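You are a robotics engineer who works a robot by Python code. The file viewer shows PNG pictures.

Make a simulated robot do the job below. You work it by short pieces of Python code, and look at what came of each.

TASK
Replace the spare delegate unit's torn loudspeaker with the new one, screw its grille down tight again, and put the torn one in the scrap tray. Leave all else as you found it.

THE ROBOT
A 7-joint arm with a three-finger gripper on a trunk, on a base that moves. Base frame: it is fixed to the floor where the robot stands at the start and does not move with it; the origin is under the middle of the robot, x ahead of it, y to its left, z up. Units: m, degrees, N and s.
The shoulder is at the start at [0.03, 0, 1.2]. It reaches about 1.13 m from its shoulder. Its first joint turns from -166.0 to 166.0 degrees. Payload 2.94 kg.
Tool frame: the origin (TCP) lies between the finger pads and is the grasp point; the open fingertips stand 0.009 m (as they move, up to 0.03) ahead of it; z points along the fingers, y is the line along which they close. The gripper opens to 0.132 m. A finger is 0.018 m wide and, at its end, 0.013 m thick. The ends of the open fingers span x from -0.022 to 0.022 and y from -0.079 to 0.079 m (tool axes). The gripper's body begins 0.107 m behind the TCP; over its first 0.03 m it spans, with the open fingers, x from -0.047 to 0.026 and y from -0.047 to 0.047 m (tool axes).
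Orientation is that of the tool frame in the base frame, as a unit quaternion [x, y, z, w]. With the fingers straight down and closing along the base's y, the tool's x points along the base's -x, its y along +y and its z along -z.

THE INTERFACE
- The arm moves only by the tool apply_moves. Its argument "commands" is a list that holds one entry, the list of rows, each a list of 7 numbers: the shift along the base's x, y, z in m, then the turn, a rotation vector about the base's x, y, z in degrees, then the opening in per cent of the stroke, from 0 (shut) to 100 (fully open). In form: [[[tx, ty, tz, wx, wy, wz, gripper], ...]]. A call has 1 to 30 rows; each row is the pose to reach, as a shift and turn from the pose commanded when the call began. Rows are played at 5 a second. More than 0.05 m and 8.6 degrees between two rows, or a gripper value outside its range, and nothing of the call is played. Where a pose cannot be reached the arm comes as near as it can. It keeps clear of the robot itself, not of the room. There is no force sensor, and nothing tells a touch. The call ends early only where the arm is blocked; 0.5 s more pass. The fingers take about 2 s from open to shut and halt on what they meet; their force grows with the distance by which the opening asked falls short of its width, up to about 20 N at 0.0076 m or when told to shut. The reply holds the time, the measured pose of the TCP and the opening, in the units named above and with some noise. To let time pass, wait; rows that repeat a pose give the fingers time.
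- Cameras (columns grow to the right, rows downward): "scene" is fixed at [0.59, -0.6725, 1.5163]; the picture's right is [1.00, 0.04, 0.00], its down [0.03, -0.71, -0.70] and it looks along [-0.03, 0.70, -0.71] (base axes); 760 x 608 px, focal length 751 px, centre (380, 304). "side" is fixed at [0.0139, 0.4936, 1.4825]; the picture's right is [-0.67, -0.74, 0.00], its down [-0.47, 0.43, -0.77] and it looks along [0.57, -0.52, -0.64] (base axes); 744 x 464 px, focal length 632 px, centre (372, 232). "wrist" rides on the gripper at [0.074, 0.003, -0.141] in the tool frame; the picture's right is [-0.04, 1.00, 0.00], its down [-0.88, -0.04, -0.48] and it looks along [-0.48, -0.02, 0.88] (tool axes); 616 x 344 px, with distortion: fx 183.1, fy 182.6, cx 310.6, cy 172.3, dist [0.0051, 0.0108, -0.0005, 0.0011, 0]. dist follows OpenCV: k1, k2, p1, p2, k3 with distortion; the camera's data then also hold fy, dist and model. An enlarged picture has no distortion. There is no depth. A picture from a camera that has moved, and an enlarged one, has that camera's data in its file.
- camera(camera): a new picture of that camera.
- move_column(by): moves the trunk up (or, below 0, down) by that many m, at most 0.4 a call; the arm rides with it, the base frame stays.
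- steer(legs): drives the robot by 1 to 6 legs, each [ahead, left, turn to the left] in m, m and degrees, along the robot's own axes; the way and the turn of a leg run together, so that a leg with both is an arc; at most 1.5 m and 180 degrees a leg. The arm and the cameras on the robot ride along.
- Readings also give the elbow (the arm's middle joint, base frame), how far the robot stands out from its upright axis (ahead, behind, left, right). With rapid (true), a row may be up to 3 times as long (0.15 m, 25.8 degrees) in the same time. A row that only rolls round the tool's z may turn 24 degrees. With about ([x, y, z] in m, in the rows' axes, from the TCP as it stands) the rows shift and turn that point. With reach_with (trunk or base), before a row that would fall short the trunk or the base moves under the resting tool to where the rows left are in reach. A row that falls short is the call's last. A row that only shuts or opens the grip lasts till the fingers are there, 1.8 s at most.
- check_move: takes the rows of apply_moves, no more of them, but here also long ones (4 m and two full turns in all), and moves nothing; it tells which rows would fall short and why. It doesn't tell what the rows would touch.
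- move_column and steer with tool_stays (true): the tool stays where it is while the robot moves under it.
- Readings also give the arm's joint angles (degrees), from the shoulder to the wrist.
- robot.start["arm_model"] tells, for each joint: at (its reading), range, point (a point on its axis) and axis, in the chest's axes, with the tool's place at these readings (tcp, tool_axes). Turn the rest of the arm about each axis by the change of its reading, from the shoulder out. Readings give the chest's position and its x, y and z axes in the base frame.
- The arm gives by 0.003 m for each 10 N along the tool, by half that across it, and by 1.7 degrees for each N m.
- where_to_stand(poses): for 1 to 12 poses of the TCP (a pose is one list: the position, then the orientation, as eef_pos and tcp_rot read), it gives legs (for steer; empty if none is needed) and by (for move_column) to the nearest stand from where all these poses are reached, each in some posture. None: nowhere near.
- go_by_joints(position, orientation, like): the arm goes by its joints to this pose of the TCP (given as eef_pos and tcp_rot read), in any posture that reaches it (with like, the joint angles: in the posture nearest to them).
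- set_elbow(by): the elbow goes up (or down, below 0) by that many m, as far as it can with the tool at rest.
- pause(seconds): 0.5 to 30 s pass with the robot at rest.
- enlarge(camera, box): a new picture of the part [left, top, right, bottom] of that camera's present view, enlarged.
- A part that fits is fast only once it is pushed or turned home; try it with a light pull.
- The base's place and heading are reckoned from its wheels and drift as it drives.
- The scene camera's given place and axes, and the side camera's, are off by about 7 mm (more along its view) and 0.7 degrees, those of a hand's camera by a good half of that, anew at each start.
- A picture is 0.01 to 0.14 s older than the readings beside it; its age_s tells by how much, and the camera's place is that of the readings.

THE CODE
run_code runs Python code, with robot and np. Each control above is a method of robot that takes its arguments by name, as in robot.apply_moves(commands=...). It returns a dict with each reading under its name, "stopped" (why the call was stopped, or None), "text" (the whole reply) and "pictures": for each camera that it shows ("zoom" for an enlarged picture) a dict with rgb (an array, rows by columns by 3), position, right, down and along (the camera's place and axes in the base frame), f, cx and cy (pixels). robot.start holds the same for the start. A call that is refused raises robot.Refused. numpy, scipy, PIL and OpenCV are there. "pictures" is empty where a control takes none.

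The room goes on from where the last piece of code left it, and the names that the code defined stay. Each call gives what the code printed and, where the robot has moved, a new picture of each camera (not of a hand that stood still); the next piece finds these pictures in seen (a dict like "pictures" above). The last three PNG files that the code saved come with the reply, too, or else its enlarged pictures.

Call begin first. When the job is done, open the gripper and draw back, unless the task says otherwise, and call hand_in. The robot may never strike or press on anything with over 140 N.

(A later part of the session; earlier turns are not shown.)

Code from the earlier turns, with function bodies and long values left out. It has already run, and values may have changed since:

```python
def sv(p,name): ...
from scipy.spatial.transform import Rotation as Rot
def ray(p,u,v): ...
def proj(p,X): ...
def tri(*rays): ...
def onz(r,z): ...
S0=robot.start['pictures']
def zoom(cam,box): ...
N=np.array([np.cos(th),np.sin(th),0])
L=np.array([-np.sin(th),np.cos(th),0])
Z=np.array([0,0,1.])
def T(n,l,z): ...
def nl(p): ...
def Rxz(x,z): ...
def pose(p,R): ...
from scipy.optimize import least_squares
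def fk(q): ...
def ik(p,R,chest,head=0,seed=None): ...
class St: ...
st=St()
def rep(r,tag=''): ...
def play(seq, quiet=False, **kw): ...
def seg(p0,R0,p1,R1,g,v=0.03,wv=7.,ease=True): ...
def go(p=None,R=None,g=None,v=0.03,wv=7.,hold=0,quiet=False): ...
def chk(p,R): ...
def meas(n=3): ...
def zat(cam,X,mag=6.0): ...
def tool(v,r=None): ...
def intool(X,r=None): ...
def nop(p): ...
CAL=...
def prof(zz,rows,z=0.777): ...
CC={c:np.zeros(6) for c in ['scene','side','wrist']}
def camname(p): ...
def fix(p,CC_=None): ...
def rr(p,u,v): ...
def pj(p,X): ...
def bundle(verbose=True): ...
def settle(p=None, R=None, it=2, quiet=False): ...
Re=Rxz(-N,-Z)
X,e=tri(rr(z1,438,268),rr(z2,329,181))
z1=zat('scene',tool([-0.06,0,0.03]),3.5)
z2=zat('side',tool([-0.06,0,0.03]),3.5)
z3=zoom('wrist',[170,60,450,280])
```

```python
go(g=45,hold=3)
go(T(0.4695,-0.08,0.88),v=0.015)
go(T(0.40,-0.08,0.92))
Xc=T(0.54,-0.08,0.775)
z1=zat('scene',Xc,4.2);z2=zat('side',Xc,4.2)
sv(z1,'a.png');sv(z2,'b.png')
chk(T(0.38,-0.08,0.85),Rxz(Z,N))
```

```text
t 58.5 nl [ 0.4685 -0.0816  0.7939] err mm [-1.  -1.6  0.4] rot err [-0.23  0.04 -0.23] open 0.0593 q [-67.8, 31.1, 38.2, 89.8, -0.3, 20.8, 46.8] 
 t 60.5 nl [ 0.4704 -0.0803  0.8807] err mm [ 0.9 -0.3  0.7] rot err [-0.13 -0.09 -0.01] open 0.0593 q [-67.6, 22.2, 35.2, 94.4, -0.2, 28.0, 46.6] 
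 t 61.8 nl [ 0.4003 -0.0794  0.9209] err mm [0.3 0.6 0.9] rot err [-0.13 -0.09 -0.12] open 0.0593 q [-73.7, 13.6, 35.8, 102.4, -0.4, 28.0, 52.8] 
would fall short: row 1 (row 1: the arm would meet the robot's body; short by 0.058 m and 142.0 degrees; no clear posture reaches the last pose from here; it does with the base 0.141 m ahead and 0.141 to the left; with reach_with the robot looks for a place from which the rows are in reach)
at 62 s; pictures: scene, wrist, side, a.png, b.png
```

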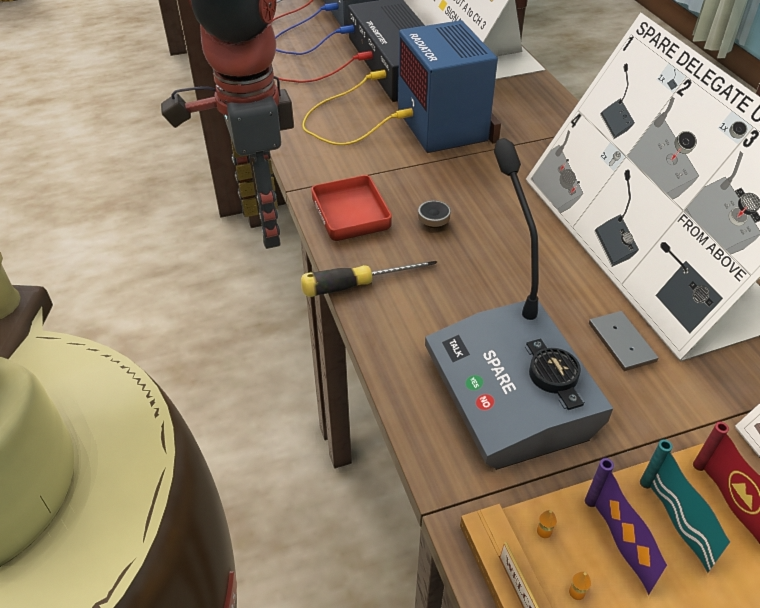

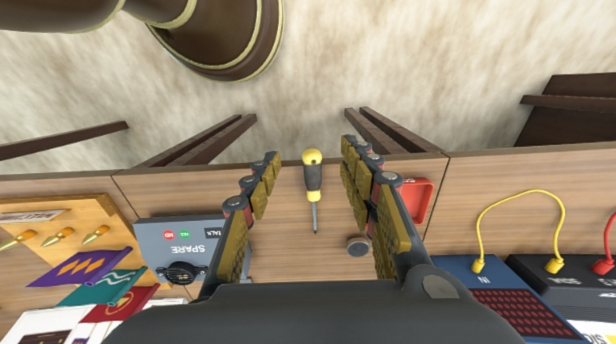

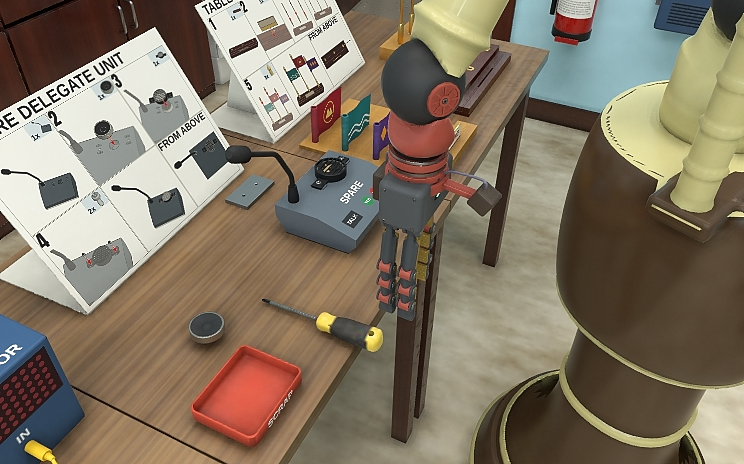

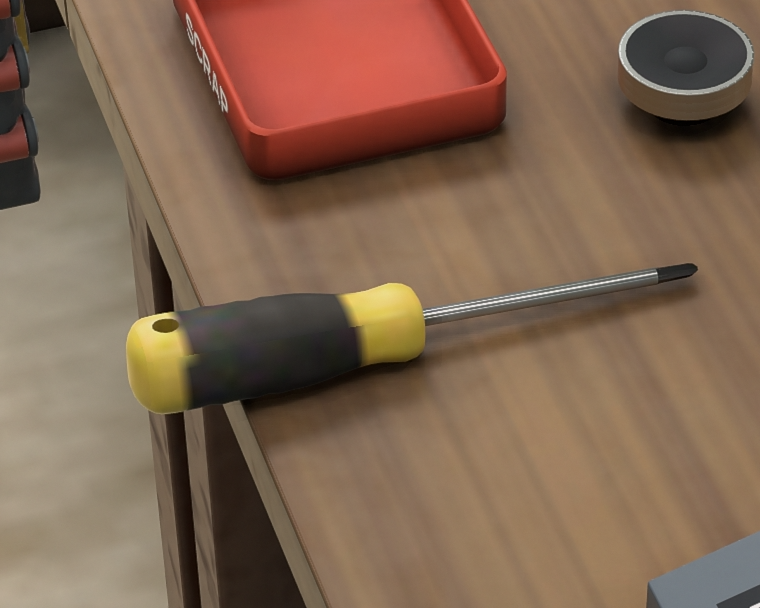

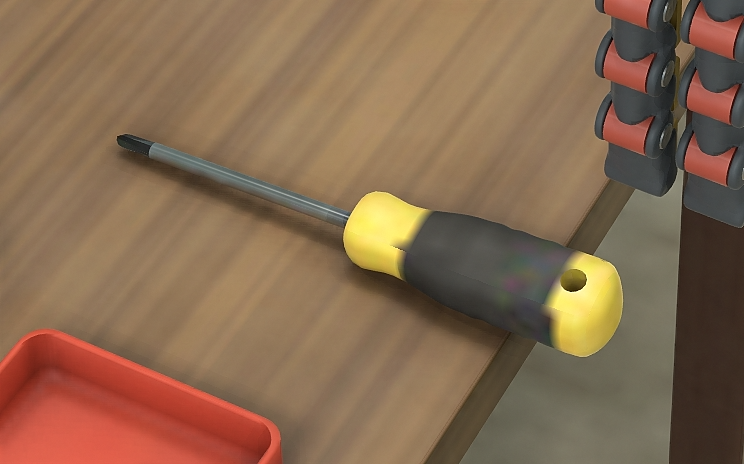

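```python
tip,e=tri(rr(z1,697,268),rr(z2,117,139));print(nl(tip),e)
def plane(p,a,b):
    o,d1=rr(p,*a);_,d2=rr(p,*b);n=np.cross(d1,d2);return o,n/np.linalg.norm(n)
def line2(P1,P2):
    d=np.cross(P1[1],P2[1]);d/=np.linalg.norm(d)
    X=np.linalg.solve(np.array([P1[1],P2[1],d]),[P1[1]@P1[0],P2[1]@P2[0],0]);return X,d
X,d=line2(plane(z1,(430,317),(655,276)),plane(z2,(152,151),(343,219)))
d*=np.sign(d@N);print('dir',nl(d),np.degrees(np.arcsin(d[2])))
for n_ in (0.437,0.46,0.54,0.64): print(nl(X+d*(n_-X@N)/(d@N)))
print('handle centre',nl(tri(rr(z1,188,360),rr(z2,566,301))[0]))
for n_,z_ in [(0.46,0.78),(0.40,0.78),(0.46,0.85),(0.46,0.95)]:
    for xx in (Z,-Z):
        print(n_,z_,xx,ik(T(n_,-0.08,z_),Rxz(xx,N),np.array(st.r['chest position'])));chk(T(n_,-0.08,z_),Rxz(xx,N))
```

```text
[ 0.6418 -0.0807  0.7658] [0.0001 0.0001]
dir [ 0.998  -0.0058 -0.0631] -3.6200337868665153
[ 0.437  -0.0798  0.7787]
[ 0.46   -0.0799  0.7773]
[ 0.54   -0.0804  0.7722]
[ 0.64   -0.081   0.7659]
handle centre [ 0.4567 -0.0793  0.7771]
0.46 0.78 [0. 0. 1.] (array([ -98.,   66.,   39.,   83., -103.,   92.,    9.]), np.float64(0.0))
would fall short: row 1 (row 1: the arm would meet the robot's body; short by 0.115 m and 137.0 degrees; no clear posture reaches the last pose from here; it does with the base -0.141 m ahead and 0.141 to the left; with reach_with the robot looks for a place from which the rows are in reach)
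0.46 0.78 [-0. -0. -1.] (array([-98.,  65.,  42.,  81.,  77., -92.,   8.]), np.float64(0.0))
would fall short: row 1 (row 1: the arm would meet the robot's body; short by 0.112 m and 66.0 degrees; no clear posture reaches the last pose from here; it does with the base -0.141 m ahead and 0.141 to the left; with reach_with the robot looks for a place from which the rows are in reach)
0.4 0.78 [0. 0. 1.] (array([-107.,   66.,   39.,   84.,  -94.,   91.,   10.]), np.float64(0.0))
would fall short: row 1 (row 1: the arm would meet the robot's body; short by 0.111 m and 142.0 degrees; no clear posture reaches the last pose from here; it does with the base 0.141 m ahead and 0.141 to the left; with reach_with the robot looks for a place from which the rows are in reach)
0.4 0.78 [-0. -0. -1.] (array([-107.,   66.,   40.,   84.,   86.,  -91.,   10.]), np.float64(0.0))
would fall short: row 1 (row 1: the arm would meet the robot's body; short by 0.109 m and 70.0 degrees; no clear posture reaches the last pose from here; it does with the base 0.141 m ahead and 0.141 to the left; with reach_with the robot looks for a place from which the rows are in reach)
0.46 0.85 [0. 0. 1.] (array([ -98.,   55.,   41.,   91., -103.,   92.,    8.]), np.float64(0.0))
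would fall short: row 1 (row 1: the arm would meet the robot's body; short by 0.071 m and 140.0 degrees; no clear posture reaches the last pose from here; it does with the base -0.141 m ahead and 0.141 to the left; with reach_with the robot looks for a place from which the rows are in reach)
0.46 0.85 [-0. -0. -1.] (array([-98.,  54.,  44.,  89.,  77., -91.,   7.]), np.float64(0.0))
would fall short: row 1 (row 1: the arm would meet the robot's body; short by 0.068 m and 66.0 degrees; no clear posture reaches the last pose from here; it does with the base -0.141 m ahead and 0.141 to the left; with reach_with the robot looks for a place from which the rows are in reach)
0.46 0.95 [0. 0. 1.] (array([ -98.,   40.,   41.,  102., -103.,   91.,    4.]), np.float64(0.0))
would fall short: row 1 (row 1: the arm would meet the robot's body; short by 0.05 m and 136.0 degrees; no clear posture reaches the last pose from here; it does with the base -0.141 m ahead and 0.141 to the left; with reach_with the robot looks for a place from which the rows are in reach)
0.46 0.95 [-0. -0. -1.] (array([-98.,  39.,  44., 100.,  77., -91.,   3.]), np.float64(0.0))
would fall short: row 1 (row 1: the arm would meet the robot's body; short by 0.049 m and 66.0 degrees; no clear posture reaches the last pose from here; it does with the base -0.141 m ahead and 0.141 to the left; with reach_with the robot looks for a place from which the rows are in reach)
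at 62 s; pictures: scene, wrist, side
```

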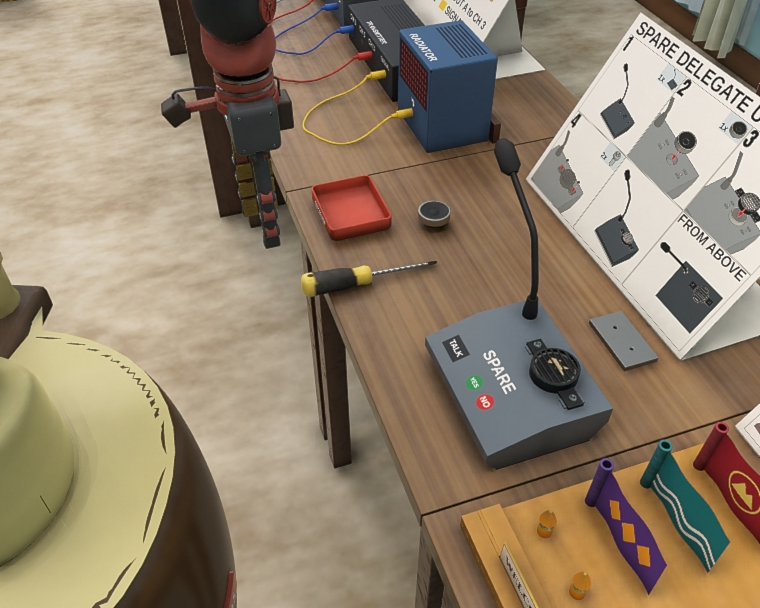

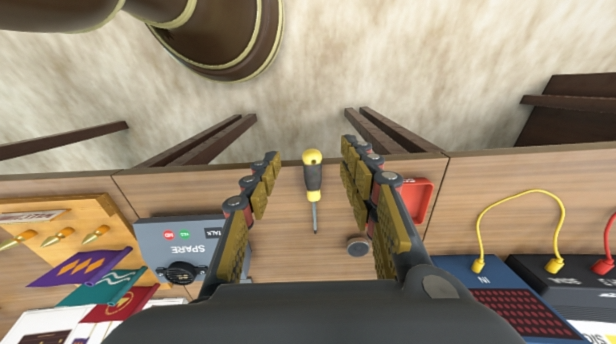

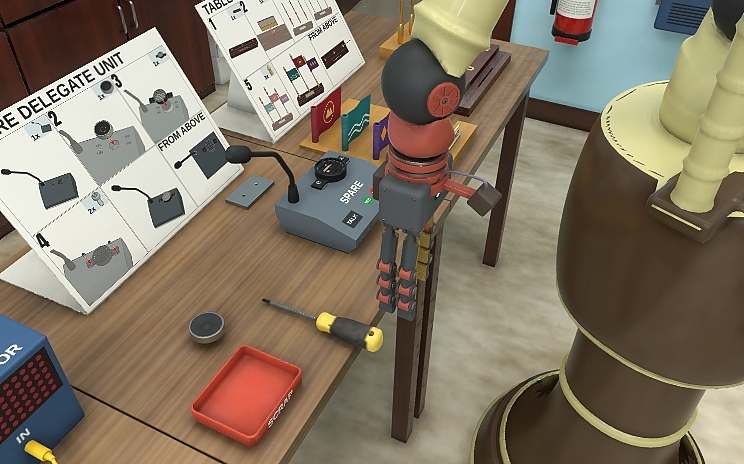

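```python
ch=np.array(st.r['chest position'])
sc2,sd2=seen['scene'],seen['side']
print(tri(rr(sc2,47,289),rr(sd2,648,200))[0]-ch)
def chk2(seq):
    rows=[]
    for p,R in seq: rows.append([float(x) for x in list(p-st.p)+list(np.degrees((R*st.R.inv()).as_rotvec()))+[st.g]])
    return robot.check_move(commands=[rows])['text']
for ang in (-20,-40,-60,-75):
    H=Rot.from_euler('z',ang,degrees=True)
    seq=[(ch+H.apply(T(0.50,-0.08,0.92)-ch),H*Re),(ch+H.apply(T(0.50,-0.08,0.85)-ch),H*Rxz(-Z,N)),(ch+H.apply(T(0.40,-0.08,0.78)-ch),H*Rxz(-Z,N)),(ch+H.apply(T(0.46,-0.08,0.78)-ch),H*Rxz(-Z,N))]
    print(ang,chk2(seq))
```

```text
[ 0.0067  0.221  -0.1884]
-20 would fall short: row 3, 4 (row 3: the arm would meet the robot's body; short by 0.051 m and 0.0 degrees; another posture of the arm reaches the last pose; with reach_with the robot looks for a place from which the rows are in reach)
-40 every row is in reach
-60 would fall short: row 3 (row 3: joint 3, 7 at its end (1 is at the shoulder); short by 0.041 m and 1.0 degrees; another posture of the arm reaches the last pose; with reach_with the robot looks for a place from which the rows are in reach)
-75 would fall short: row 3, 4 (row 3: joint 3, 7 at its end (1 is at the shoulder); short by 0.072 m and 1.0 degrees; another posture of the arm reaches the last pose; with reach_with the robot looks for a place from which the rows are in reach)
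at 62 s; pictures: scene, wrist, side
```

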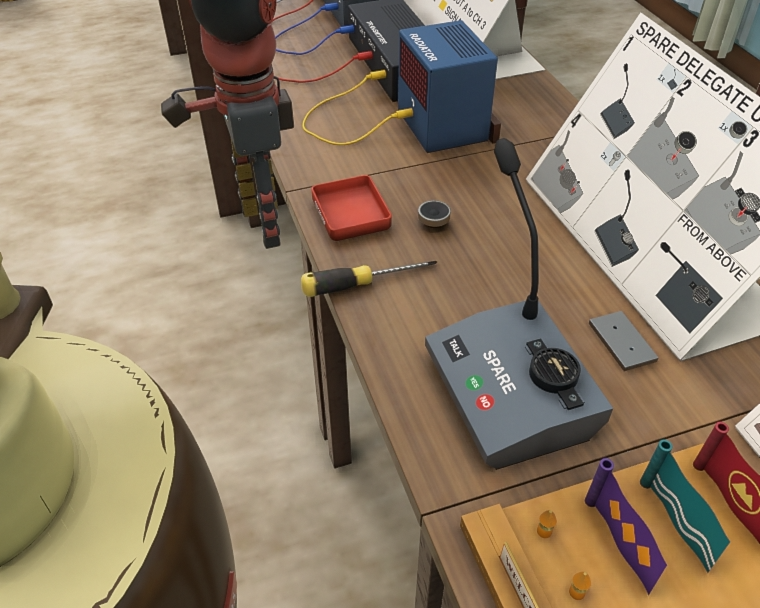

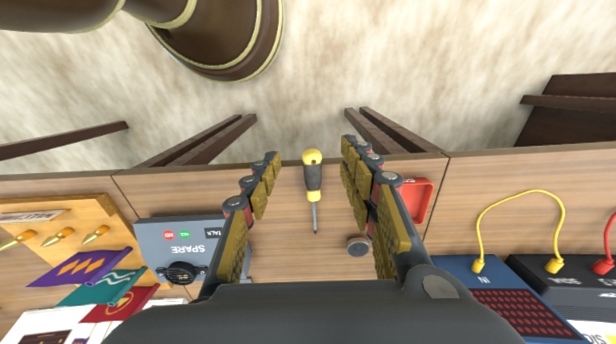

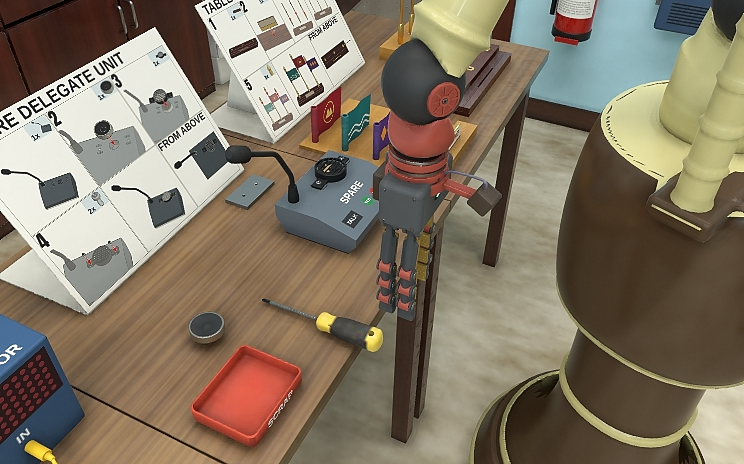

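```python
NCAL0=len(CAL)
r=robot.steer(legs=[[0,0,55]],tool_stays=True);print(r['text'])
p,R,ps=meas(2);st.p,st.R=p,R
rep(st.r)
z1=zat('scene',tool([0,0,-0.02]),5);z2=zat('side',tool([0,0,-0.02]),5)
sv(z1,'a.png');sv(z2,'b.png')
z3=zoom('wrist',[220,130,420,270]);sv(z3,'c.png')
```

```text
t: 70.0
eef_pos: [0.3814, 0.0759, 0.9205]
tcp_rot: [-0.206, 0.979, 0.0, -0.001]
opening: 0.0593
joint angles: [-16.3, 11.3, 37.1, 104.8, 0.3, 26.6, 49.3]
elbow: [0.3164, -0.1454, 1.54]
trunk travel left (down, up): [-0.269, 0.271]
robot x, y, heading: [0.2298, -0.3976, 57.2]
stands out: [0.539, 0.293, 0.277, 0.272]
chest position: [0.234, -0.3917, 1.2041]
chest axes: [[0.5426, 0.84, -0.0041], [-0.84, 0.5426, -0.0019], [0.0006, 0.0045, 1.0]]
 t 71.0 nl [ 0.383  -0.0665  0.9205] err mm [0. 0. 0.] rot err [ 0. -0.  0.] open 0.0593 q [-16.3, 11.3, 37.1, 104.8, 0.3, 26.6, 49.4]
at 71 s; pictures: scene, wrist, side, a.png, b.png, c.png
```

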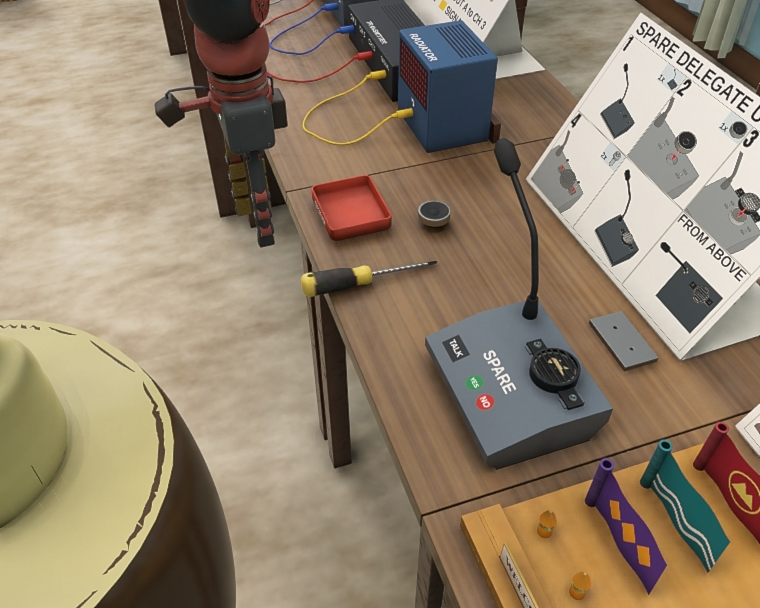

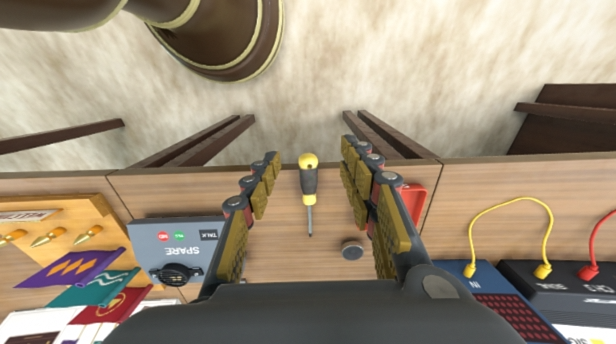

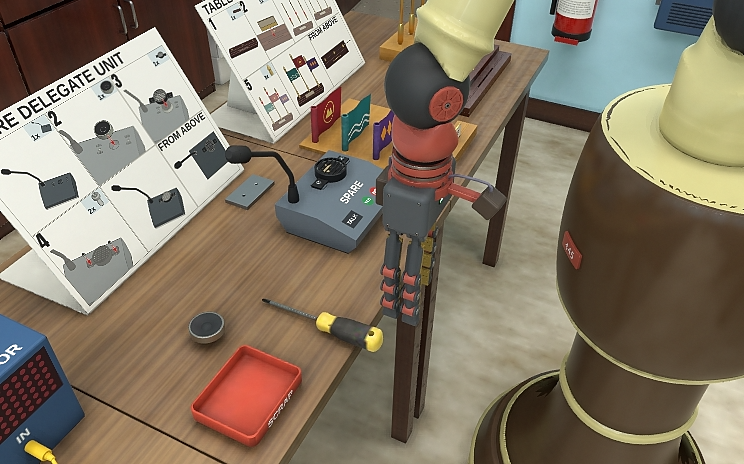

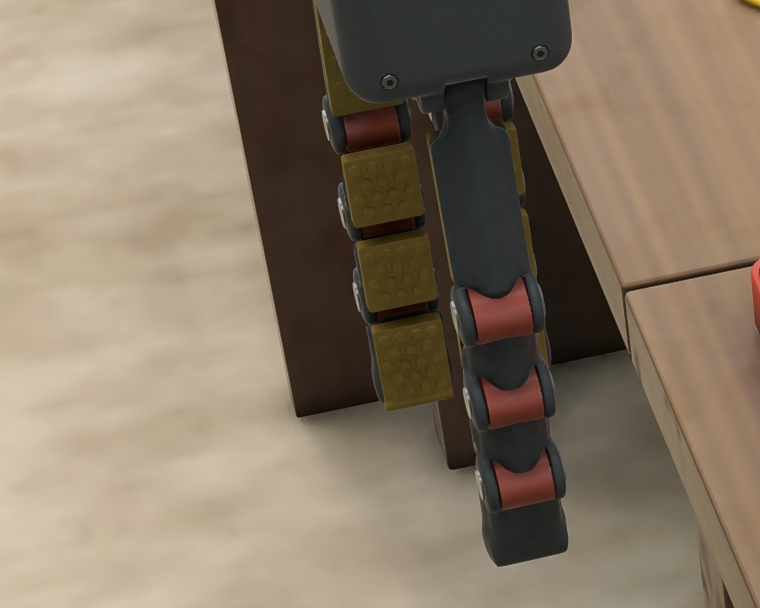

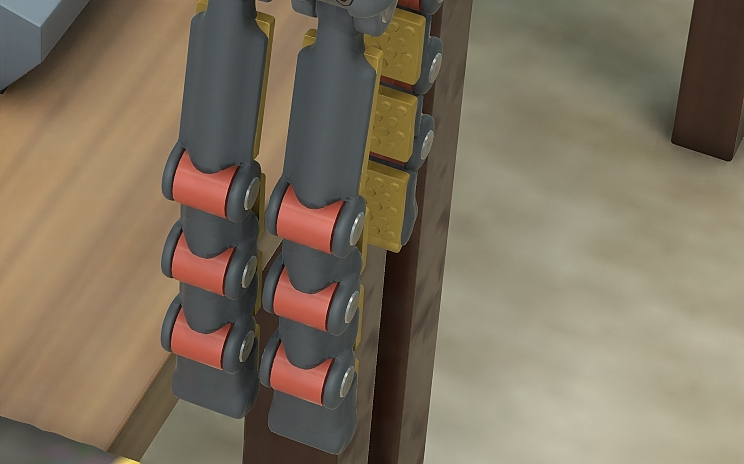

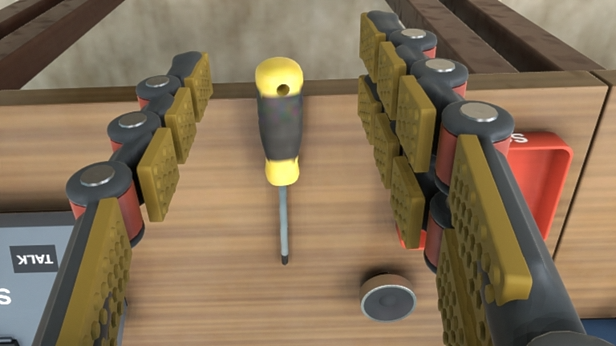

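```python
GG=np.zeros(6)  # drift: reckoned (after the turn) -> working frame
PIV=np.array([0.23,-0.40,0.8])
def gR(g=None): return Rot.from_rotvec((GG if g is None else g)[3:])
def gP(X,g=None):
    g=GG if g is None else g
    return gR(g).apply(np.array(X)-PIV)+PIV+g[:3]
def isnew(r): return r['robot x, y, heading'][2]>30
def rd(r=None,g=None):
    r=r or st.r
    p,R=np.array(r['eef_pos']),Rot.from_quat(r['tcp_rot'])
    return (gP(p,g),gR(g)*R) if isnew(r) else (p,R)
def tool(v,r=None,g=None):
    p,R=rd(r,g);return p+R.apply(v)
def intool(X,r=None):
    p,R=rd(r);return R.inv().apply(np.array(X)-p)
def fix(p,CC_=None,g=None,new=True):
    CC_=CC_ or CC
    c=camname(p);x=CC_[c];M=np.c_[p['right'],p['down'],p['along']]
    U,_,Vt=np.linalg.svd(M);M=U@Vt
    q=dict(p);q['position']=np.array(p['position'])+M@x[:3]
    M2=M@Rot.from_rotvec(x[3:]).as_matrix()
    if c=='wrist' and new:
        q['position']=gP(q['position'],g);M2=gR(g).as_matrix()@M2
    q['right'],q['down'],q['along']=M2.T
    return q
def add(nm,*obs):
    for pp,uv in obs: CAL.append((camname(pp),nop(pp),uv,nm,nop(st.r)))
def bundle():
    global GG
    Wn=sorted({c[3] for c in CAL if c[3][0]=='W'});Tn=sorted({c[3] for c in CAL if c[3][0]=='T'})
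    def pins(y):
        xo,xt,yy,z1_,dz=y;P={}
        for i in range(3):
            z=z1_+dz*i
            P['t%d'%(i+1)]=[xt,-yy,z];P['u%d'%(i+1)]=[-xt,-yy,z];P['f%d'%(i+1)]=[xo,yy,z];P['g%d'%(i+1)]=[-xo,yy,z]
        return P
    W0=[tri(*[ray(fix(c[1],new=isnew(c[4])),*c[2]) for c in CAL if c[3]==w])[0] for w in Wn]
    T0=[]
    for w in Tn:
        rs=[]
        for c in CAL:
            if c[3]==w:
                o,d=ray(fix(c[1],new=isnew(c[4])),*c[2]);rs.append((intool(o,c[4]),rd(c[4])[1].inv().apply(d)))
        T0.append(tri(*rs)[0])
    x0=np.r_[CC['scene'],CC['side'],CC['wrist'],[0.0231,0.0102,0.0286,-0.0532,0.0262],GG,np.ravel(W0),np.ravel(T0)]
    def f(x,show=False):
        C_={'scene':x[:6],'side':x[6:12],'wrist':x[12:18]};P=pins(x[18:23]);g=x[23:29];res=[]
        for cam,pp,uv,nm,r in CAL:
            if nm[0]=='W': X=x[29+3*Wn.index(nm):][:3]
            elif nm[0]=='T': X=tool(x[29+3*len(Wn)+3*Tn.index(nm):][:3],r,g)
            else: X=tool(P[nm],r,g)
            q=fix(pp,C_,g,isnew(r));o,d=ray(q,*uv);e=np.cross(X-o,d)*1000
            if show and np.linalg.norm(e)>0.8: print(cam,nm,r['t'],np.linalg.norm(e).round(2))
            res+=list(e/0.5)
        res+=list(x[0:3]/0.01)+list(x[3:6]/0.012)+list(x[6:9]/0.01)+list(x[9:12]/0.012)+list(x[12:15]/0.003)+list(x[15:18]/0.007)+list(g/np.array([.01,.01,.0005,.001,.001,.05]))
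        return np.array(res)
    s=least_squares(f,x0,loss='soft_l1',x_scale=0.001,max_nfev=25);x=s.x;f(x,True)
    # keep the commanded pose the same physically
    praw=gR().inv().apply(st.p-PIV-GG[:3])+PIV;Rraw=gR().inv()*st.R
    CC.update({'scene':x[:6],'side':x[6:12],'wrist':x[12:18]});GG=x[23:29]
    st.p=gP(praw);st.R=gR()*Rraw
    print(CC,x[18:23],'G',GG,'rms',np.sqrt(np.mean(s.fun**2)))
    for i,w in enumerate(Wn): print(w,nl(x[29+3*i:32+3*i]))
    for i,w in enumerate(Tn): print(w,x[29+3*len(Wn)+3*i:][:3])
def rep(r,tag=''):
    st.r=r;mp,mR=rd(r)
    print(tag,'t',r['t'],'nl',nl(mp),'err mm',(nl(mp-st.p)*1000).round(1),'rot err',np.degrees(nl((mR*st.R.inv()).as_rotvec())).round(2),'open',r['opening'],'q',r['joint angles'],'STOP:'+str(r['stopped']) if r['stopped'] else '')
    if r['stopped']: print(r['text'])
def mkrows(ch):
    rows=[];prev=np.zeros(3);Gi=gR().inv()
    for p,R,g in ch:
        w=(R*st.R.inv()).as_rotvec();a=np.linalg.norm(w)
        if a>1e-6:
            alt=w*(a-2*np.pi)/a
            if np.linalg.norm(alt-prev)<np.linalg.norm(w-prev): w=alt
        prev=w
        rows.append([float(x) for x in list(Gi.apply(p-st.p))+list(np.degrees(Gi.apply(w)))+[g]])
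    return rows
def play(seq,quiet=False,**kw):
    for i in range(0,len(seq),30):
        ch=seq[i:i+30]
        r=robot.apply_moves(commands=[mkrows(ch)],**kw)
        st.p,st.R,st.g=np.array(ch[-1][0]),ch[-1][1],ch[-1][2];st.r=r
        if r['stopped']:
            rep(r); raise RuntimeError('stopped')
    if not quiet: rep(r)
    return r
def chk2(seq): return robot.check_move(commands=[mkrows([(p,R,st.g) for p,R in seq])])['text']
def resync():
    st.r=robot.pause(seconds=0.5);st.p,st.R=rd()
def settle(p=None,R=None,it=2,quiet=False):
    for i in range(it):
        mp,mR=rd();e=p-mp;w=(R*mR.inv()).as_rotvec() if R is not None else np.zeros(3)
        if np.linalg.norm(e)<0.0005 and np.linalg.norm(w)<0.003: break
        go(st.p+e*0.7,Rot.from_rotvec(w*0.7)*st.R,hold=2,quiet=True)
    if not quiet: rep(st.r)
def zat(cam,X,mag=6.0):
    p=S0[cam] if cam!='wrist' else robot.camera(camera='wrist')['pictures']['wrist']
    h,w=p['rgb'].shape[:2]
    u,v=pj(p,X);hw,hh=w/mag/2,h/mag/2
    u=min(max(u,hw),w-hw);v=min(max(v,hh),h-hh)
    return zoom(cam,[round(u-hw),round(v-hh),round(u+hw),round(v+hh)])
add('Tt1',(z1,(457,315)),(z3,(97,175)))
add('Tt2',(z1,(468,404)),(z2,(435,68)),(z3,(132,120)))
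add('Tt3',(z1,(480,489)),(z2,(427,143)),(z3,(158,82)))
add('Tf1',(z1,(327,127)),(z2,(357,229)),(z3,(479,112)))
add('Tf2',(z1,(342,211)),(z2,(351,308)),(z3,(440,65)))
add('Tf3',(z1,(357,293)),(z2,(346,383)),(z3,(413,34)))
y1=zat('scene',Xc,4.2);y2=zat('side',Xc,4.2)
add('Wspk',(z3,(388,303)))
sv(y1,'a.png');sv(y2,'b.png')
```

```text
at 71 s; pictures: a.png, b.png
```

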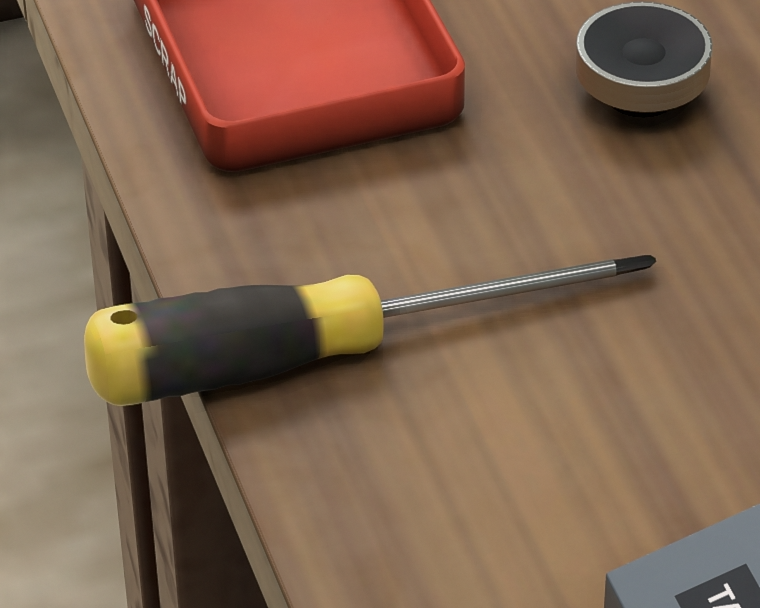

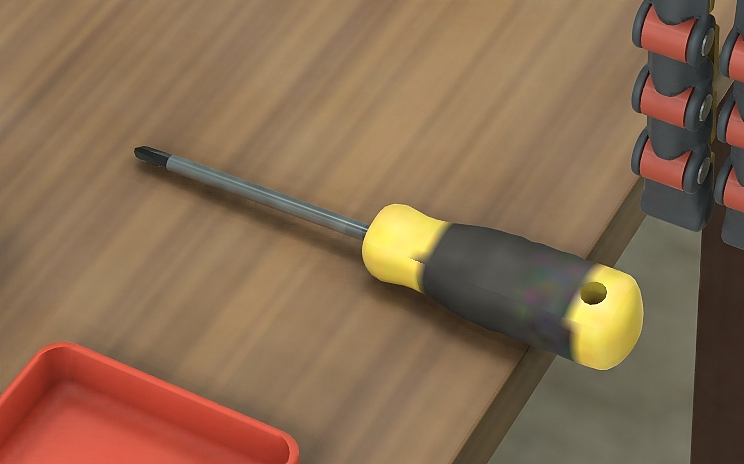

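```python
add('Wtip2',(y1,(656,260)),(y2,(135,151)),(z3,(285,265)))
add('Whole2',(y1,(124,316)),(y2,(594,293)),(z3,(283,89)))
bundle()
rep(st.r)
dS=T(0.998,-0.0058,-0.0631)
for xx in (Z,-Z):
    Rg=Rxz(xx,dS)
    print(chk2([(T(0.46,-0.08,0.95),Rxz(-N if xx[2]<0 else L,-Z)),(T(0.46,-0.08,0.93),Rxz(xx,N-Z)),(T(0.46,-0.08,0.9),Rg),(T(0.39,-0.08,0.85),Rg),(T(0.39,-0.08,0.785),Rg),(T(0.465,-0.08,0.78),Rg)]))
```

```text
side g3 26.7 0.88
{'scene': array([-0.0055, -0.0049,  0.0051, -0.0025, -0.008 ,  0.0003]), 'side': array([-0.0006, -0.0019,  0.01  , -0.0082,  0.0051, -0.0086]), 'wrist': array([ 0.0016,  0.0021,  0.0006,  0.0077, -0.0023,  0.0031])} [ 0.023   0.0101  0.0286 -0.053   0.0262] G [-0.0018  0.0011 -0.0001 -0.0003  0.0003 -0.0313] rms 0.4338766563890793
Wc [ 0.7183 -0.4271  0.8155]
Whole [ 0.7939 -0.1447  0.7917]
Whole2 [ 0.4518 -0.0764  0.7928]
WsL [ 0.6769 -0.3176  0.8252]
WsR [ 0.6776 -0.4034  0.8249]
Wspk [0.6728 0.011  0.7848]
Wtip [0.7975 0.0449 0.7658]
Wtip2 [ 0.6421 -0.081   0.7657]
Tf1 [ 0.0234  0.0452 -0.0548]
Tf2 [ 0.0234  0.0448 -0.0291]
Tf3 [ 0.0234  0.0442 -0.0034]
Thole0 [0.0185 0.0045 0.001 ]
Tt1 [ 0.0102 -0.0421 -0.0554]
Tt2 [ 0.0104 -0.0417 -0.0288]
Tt3 [ 0.0103 -0.0413 -0.0026]
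Ttip0 [-0.1716  0.0008  0.0295]
 t 71.0 nl [ 0.3938 -0.0748  0.9203] err mm [0. 0. 0.] rot err [ 0. -0.  0.] open 0.0593 q [-16.3, 11.3, 37.1, 104.8, 0.3, 26.6, 49.4] 
would fall short: row 2, 3, 4, 5, 6 (row 2: joint 3, 7 at its end (1 is at the shoulder); short by 0.013 m and 68.0 degrees; another posture of the arm reaches the last pose; with reach_with the robot looks for a place from which the rows are in reach)
every row is in reach
at 71 s; pictures: scene, wrist, side
```

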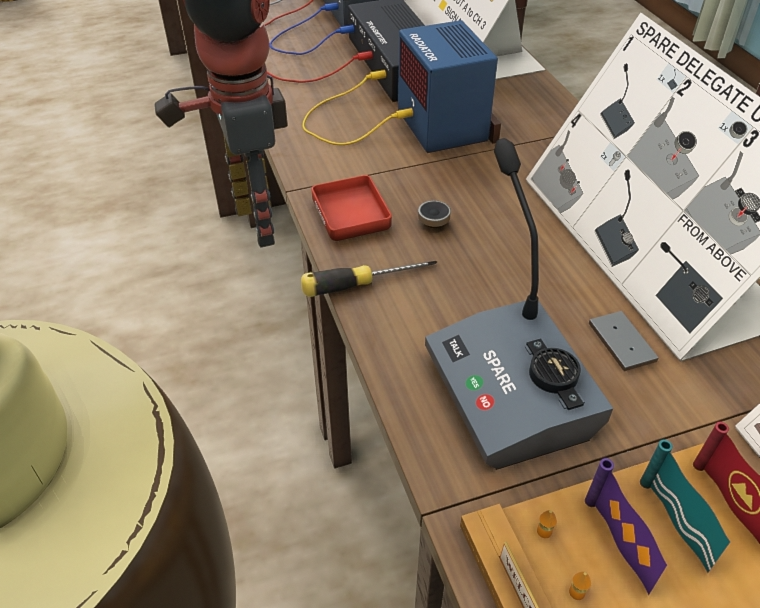

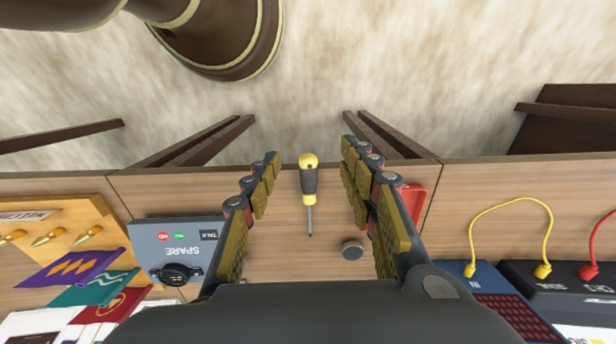

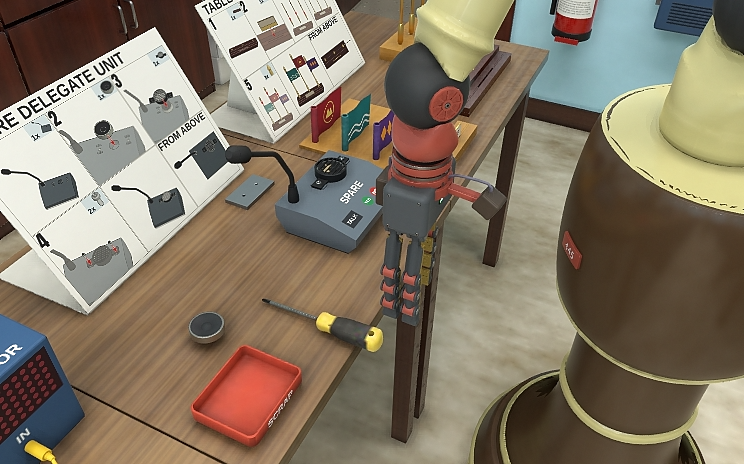

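```python
def D(n,l,z): return T(n,l,z)
go(T(0.47,-0.08,0.86),Re,g=42)
go(T(0.47,-0.08,0.7945),v=0.012,hold=1)
z3=zoom('wrist',[200,80,420,220]);sv(z3,'c.png')
```

```text
t 72.7 nl [ 0.4702 -0.0796  0.8602] err mm [0.2 0.4 0.2] rot err [-0.1   0.16  0.07] open 0.0552 q [-9.3, 22.1, 37.7, 95.3, 0.1, 24.8, 43.5] 
 t 74.7 nl [ 0.4716 -0.0798  0.7957] err mm [1.6 0.2 1.2] rot err [-0.1   0.16  0.07] open 0.0552 q [-9.3, 29.0, 40.1, 91.3, 0.0, 19.5, 43.5]
at 75 s; pictures: scene, wrist, side, c.png
```

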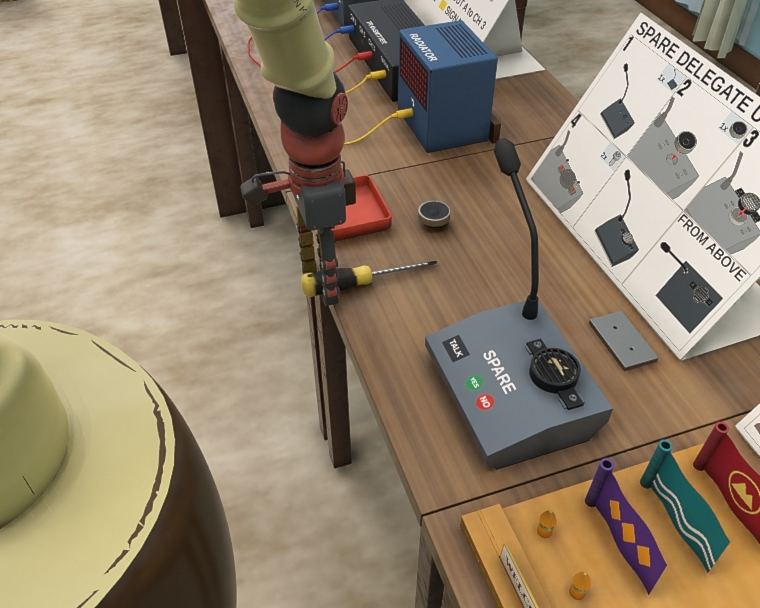

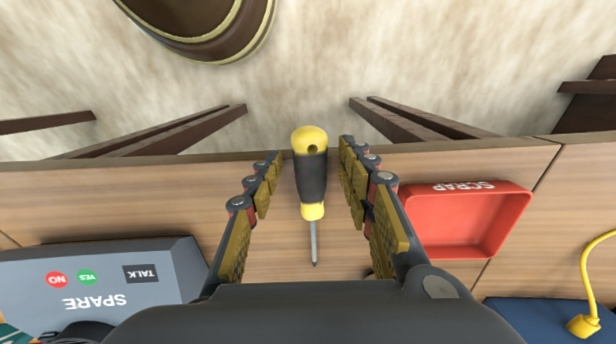

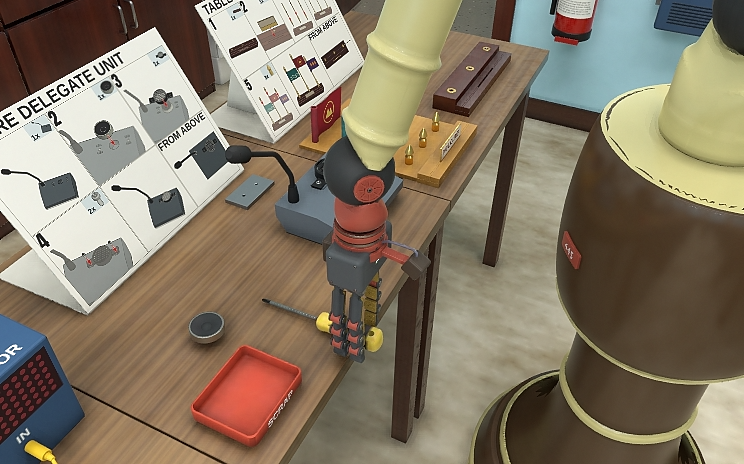

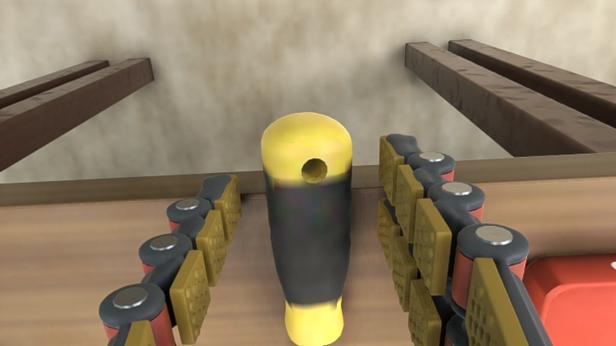

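```python
go(g=0,hold=2)
p0=rd()[0]
go(st.p+D(0,0,0.008),v=0.004)
go(st.p+D(-0.0095,0,0),v=0.004)
go(st.p+D(0,0,-0.0085),v=0.002,hold=2)
print(nl(rd()[0]-p0))
go(g=30,hold=4)
robot.pause(seconds=1.0)
y1=zat('scene',Xc,4.2);y2=zat('side',Xc,4.2)
sv(y1,'a.png');sv(y2,'b.png')
```

```text
t 76.3 nl [ 0.4712 -0.08    0.7959] err mm [ 1.2 -0.   1.4] rot err [ 0.08 -0.11  0.07] open 0.0335 q [-9.2, 28.8, 40.2, 91.5, 0.4, 19.2, 43.1] 
 t 77.7 nl [ 0.4718 -0.08    0.8028] err mm [1.8 0.  0.3] rot err [ 0.08 -0.11  0.07] open 0.0335 q [-9.3, 28.0, 40.0, 91.9, 0.5, 19.8, 43.1] 
 t 79.0 nl [ 0.4611 -0.0801  0.8027] err mm [ 0.6 -0.1  0.2] rot err [ 0.08 -0.11  0.07] open 0.0335 q [-10.0, 27.3, 40.4, 92.9, 0.5, 19.1, 43.8] 
 t 80.9 nl [ 0.4613 -0.0789  0.7967] err mm [0.8 1.1 2.7] rot err [ 0.22 -0.02 -0.05] open 0.0335 q [-10.0, 28.1, 40.7, 92.3, 0.6, 18.3, 43.7] 
[-0.0098  0.0011  0.0008]
 t 82.5 nl [ 0.4609 -0.079   0.7962] err mm [0.4 1.  2.2] rot err [ 0.22 -0.02 -0.05] open 0.0392 q [-10.1, 28.3, 40.7, 92.2, 0.2, 18.5, 44.1]
at 84 s; pictures: scene, wrist, side, a.png, b.png
```

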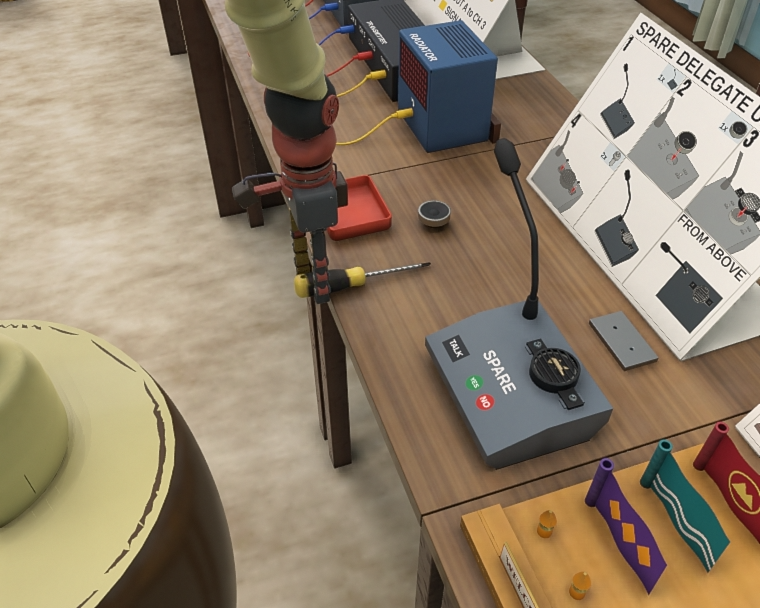

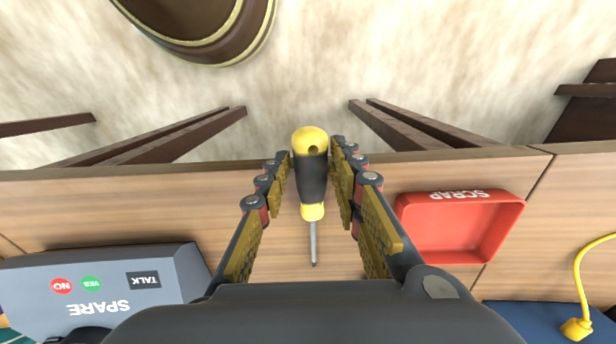

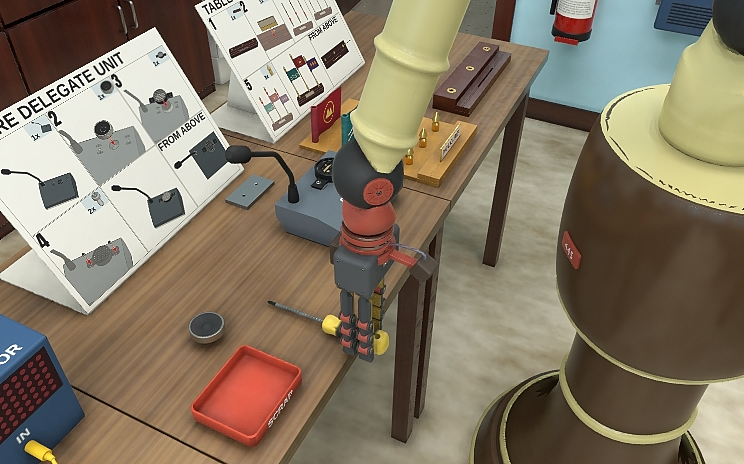

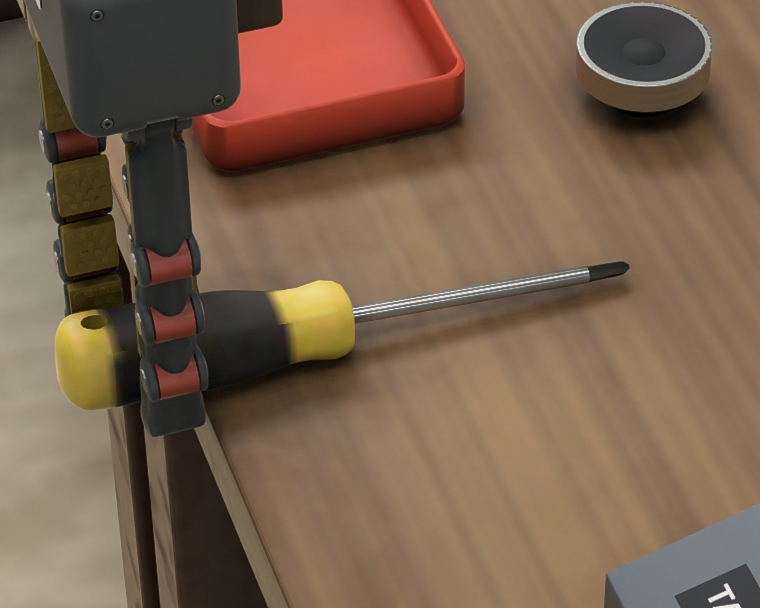

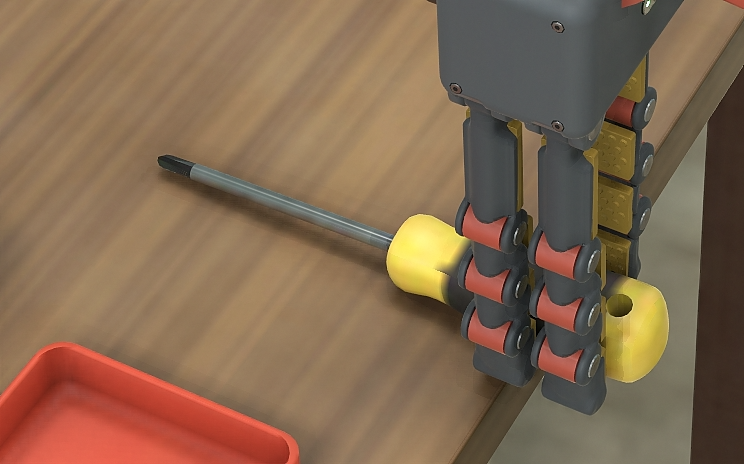

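```python
go(g=42,hold=3)
go(T(0.461,-0.08,0.86),v=0.012)
go(T(0.47,-0.08,0.93))
def roll(deg,dp=np.zeros(3),step=20,quiet=False,hold=0):
    # roll about the tool's own z, in one or more calls
    n=int(np.ceil(abs(deg)/step));p0,R0=st.p.copy(),st.R
    return play([(p0+dp*k/n,R0*Rot.from_rotvec([0,0,np.radians(deg*k/n)]),st.g) for k in list(range(1,n+1))+[n]*hold],quiet)
roll(-180,step=15)
Rg=Rxz(Z,dS)
print(st.R.as_matrix()[:,0]@N)
print(chk2([(T(0.47,-0.08,0.93),Rxz(Z,N-Z)),(T(0.46,-0.08,0.9),Rg),(T(0.37,-0.08,0.85),Rg),(T(0.37,-0.08,0.785),Rg),(T(0.445,-0.08,0.78),Rg)]))
```

```text
t 85.1 nl [ 0.46   -0.0797  0.7945] err mm [-0.5  0.3  0.5] rot err [ 0.1  -0.   -0.05] open 0.0554 q [-10.1, 28.4, 40.6, 92.1, 0.1, 18.6, 44.2] 
 t 87.2 nl [ 0.4598 -0.0791  0.8608] err mm [-1.2  0.9  0.8] rot err [ 0.1  -0.   -0.05] open 0.0554 q [-10.1, 21.2, 38.3, 96.2, 0.1, 24.1, 44.2] 
 t 88.5 nl [ 0.4715 -0.0808  0.9308] err mm [ 1.5 -0.8  0.8] rot err [ 0.1  -0.   -0.05] open 0.0554 q [-9.4, 15.3, 34.8, 98.3, 0.1, 31.3, 43.5] 
 t 91.4 nl [ 0.472  -0.0809  0.9305] err mm [ 2.  -0.9  0.5] rot err [-0.21  0.18  0.18] open 0.0554 q [-9.4, 15.3, 35.1, 97.9, -0.1, 31.6, -136.5] 
1.0
every row is in reach
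at 91 s; pictures: scene, wrist, side
```

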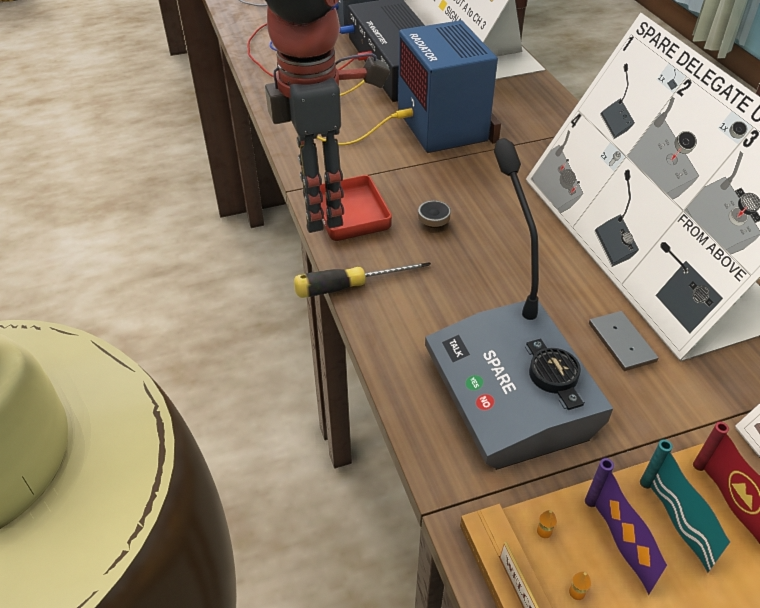

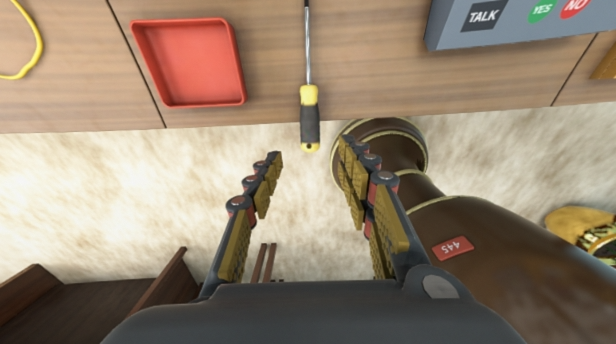

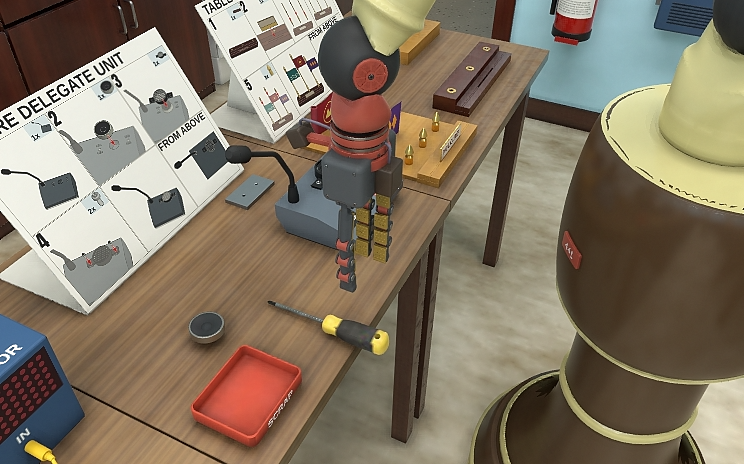

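```python
go(T(0.46,-0.08,0.91),Rg,wv=5)
go(T(0.375,-0.08,0.85))
go(T(0.375,-0.08,0.783),v=0.015)
Xc2=T(0.51,-0.08,0.775)
y1=zat('scene',Xc2,3.5);y2=zat('side',Xc2,3.5)
sv(y1,'a.png');sv(y2,'b.png')
z3=zoom('wrist',[200,40,420,180]);sv(z3,'c.png')
```

```text
t 95.8 nl [ 0.4598 -0.0803  0.9086] err mm [-0.2 -0.3 -1.4] rot err [-0.1   0.06  0.29] open 0.0554 q [-41.0, 18.7, 85.6, 69.4, -104.2, 84.9, -5.9] 
 t 97.3 nl [ 0.377  -0.0805  0.8503] err mm [ 2.  -0.5  0.3] rot err [-0.13 -0.1   0.13] open 0.0554 q [-54.1, 31.9, 82.8, 64.4, -91.4, 86.4, -0.7] 
 t 99.2 nl [ 0.3749 -0.0795  0.7839] err mm [-0.1  0.5  0.9] rot err [-0.19 -0.    0.23] open 0.0554 q [-54.3, 45.0, 80.7, 55.1, -91.3, 86.4, 1.0]
at 99 s; pictures: scene, wrist, side, a.png, b.png, c.png
```

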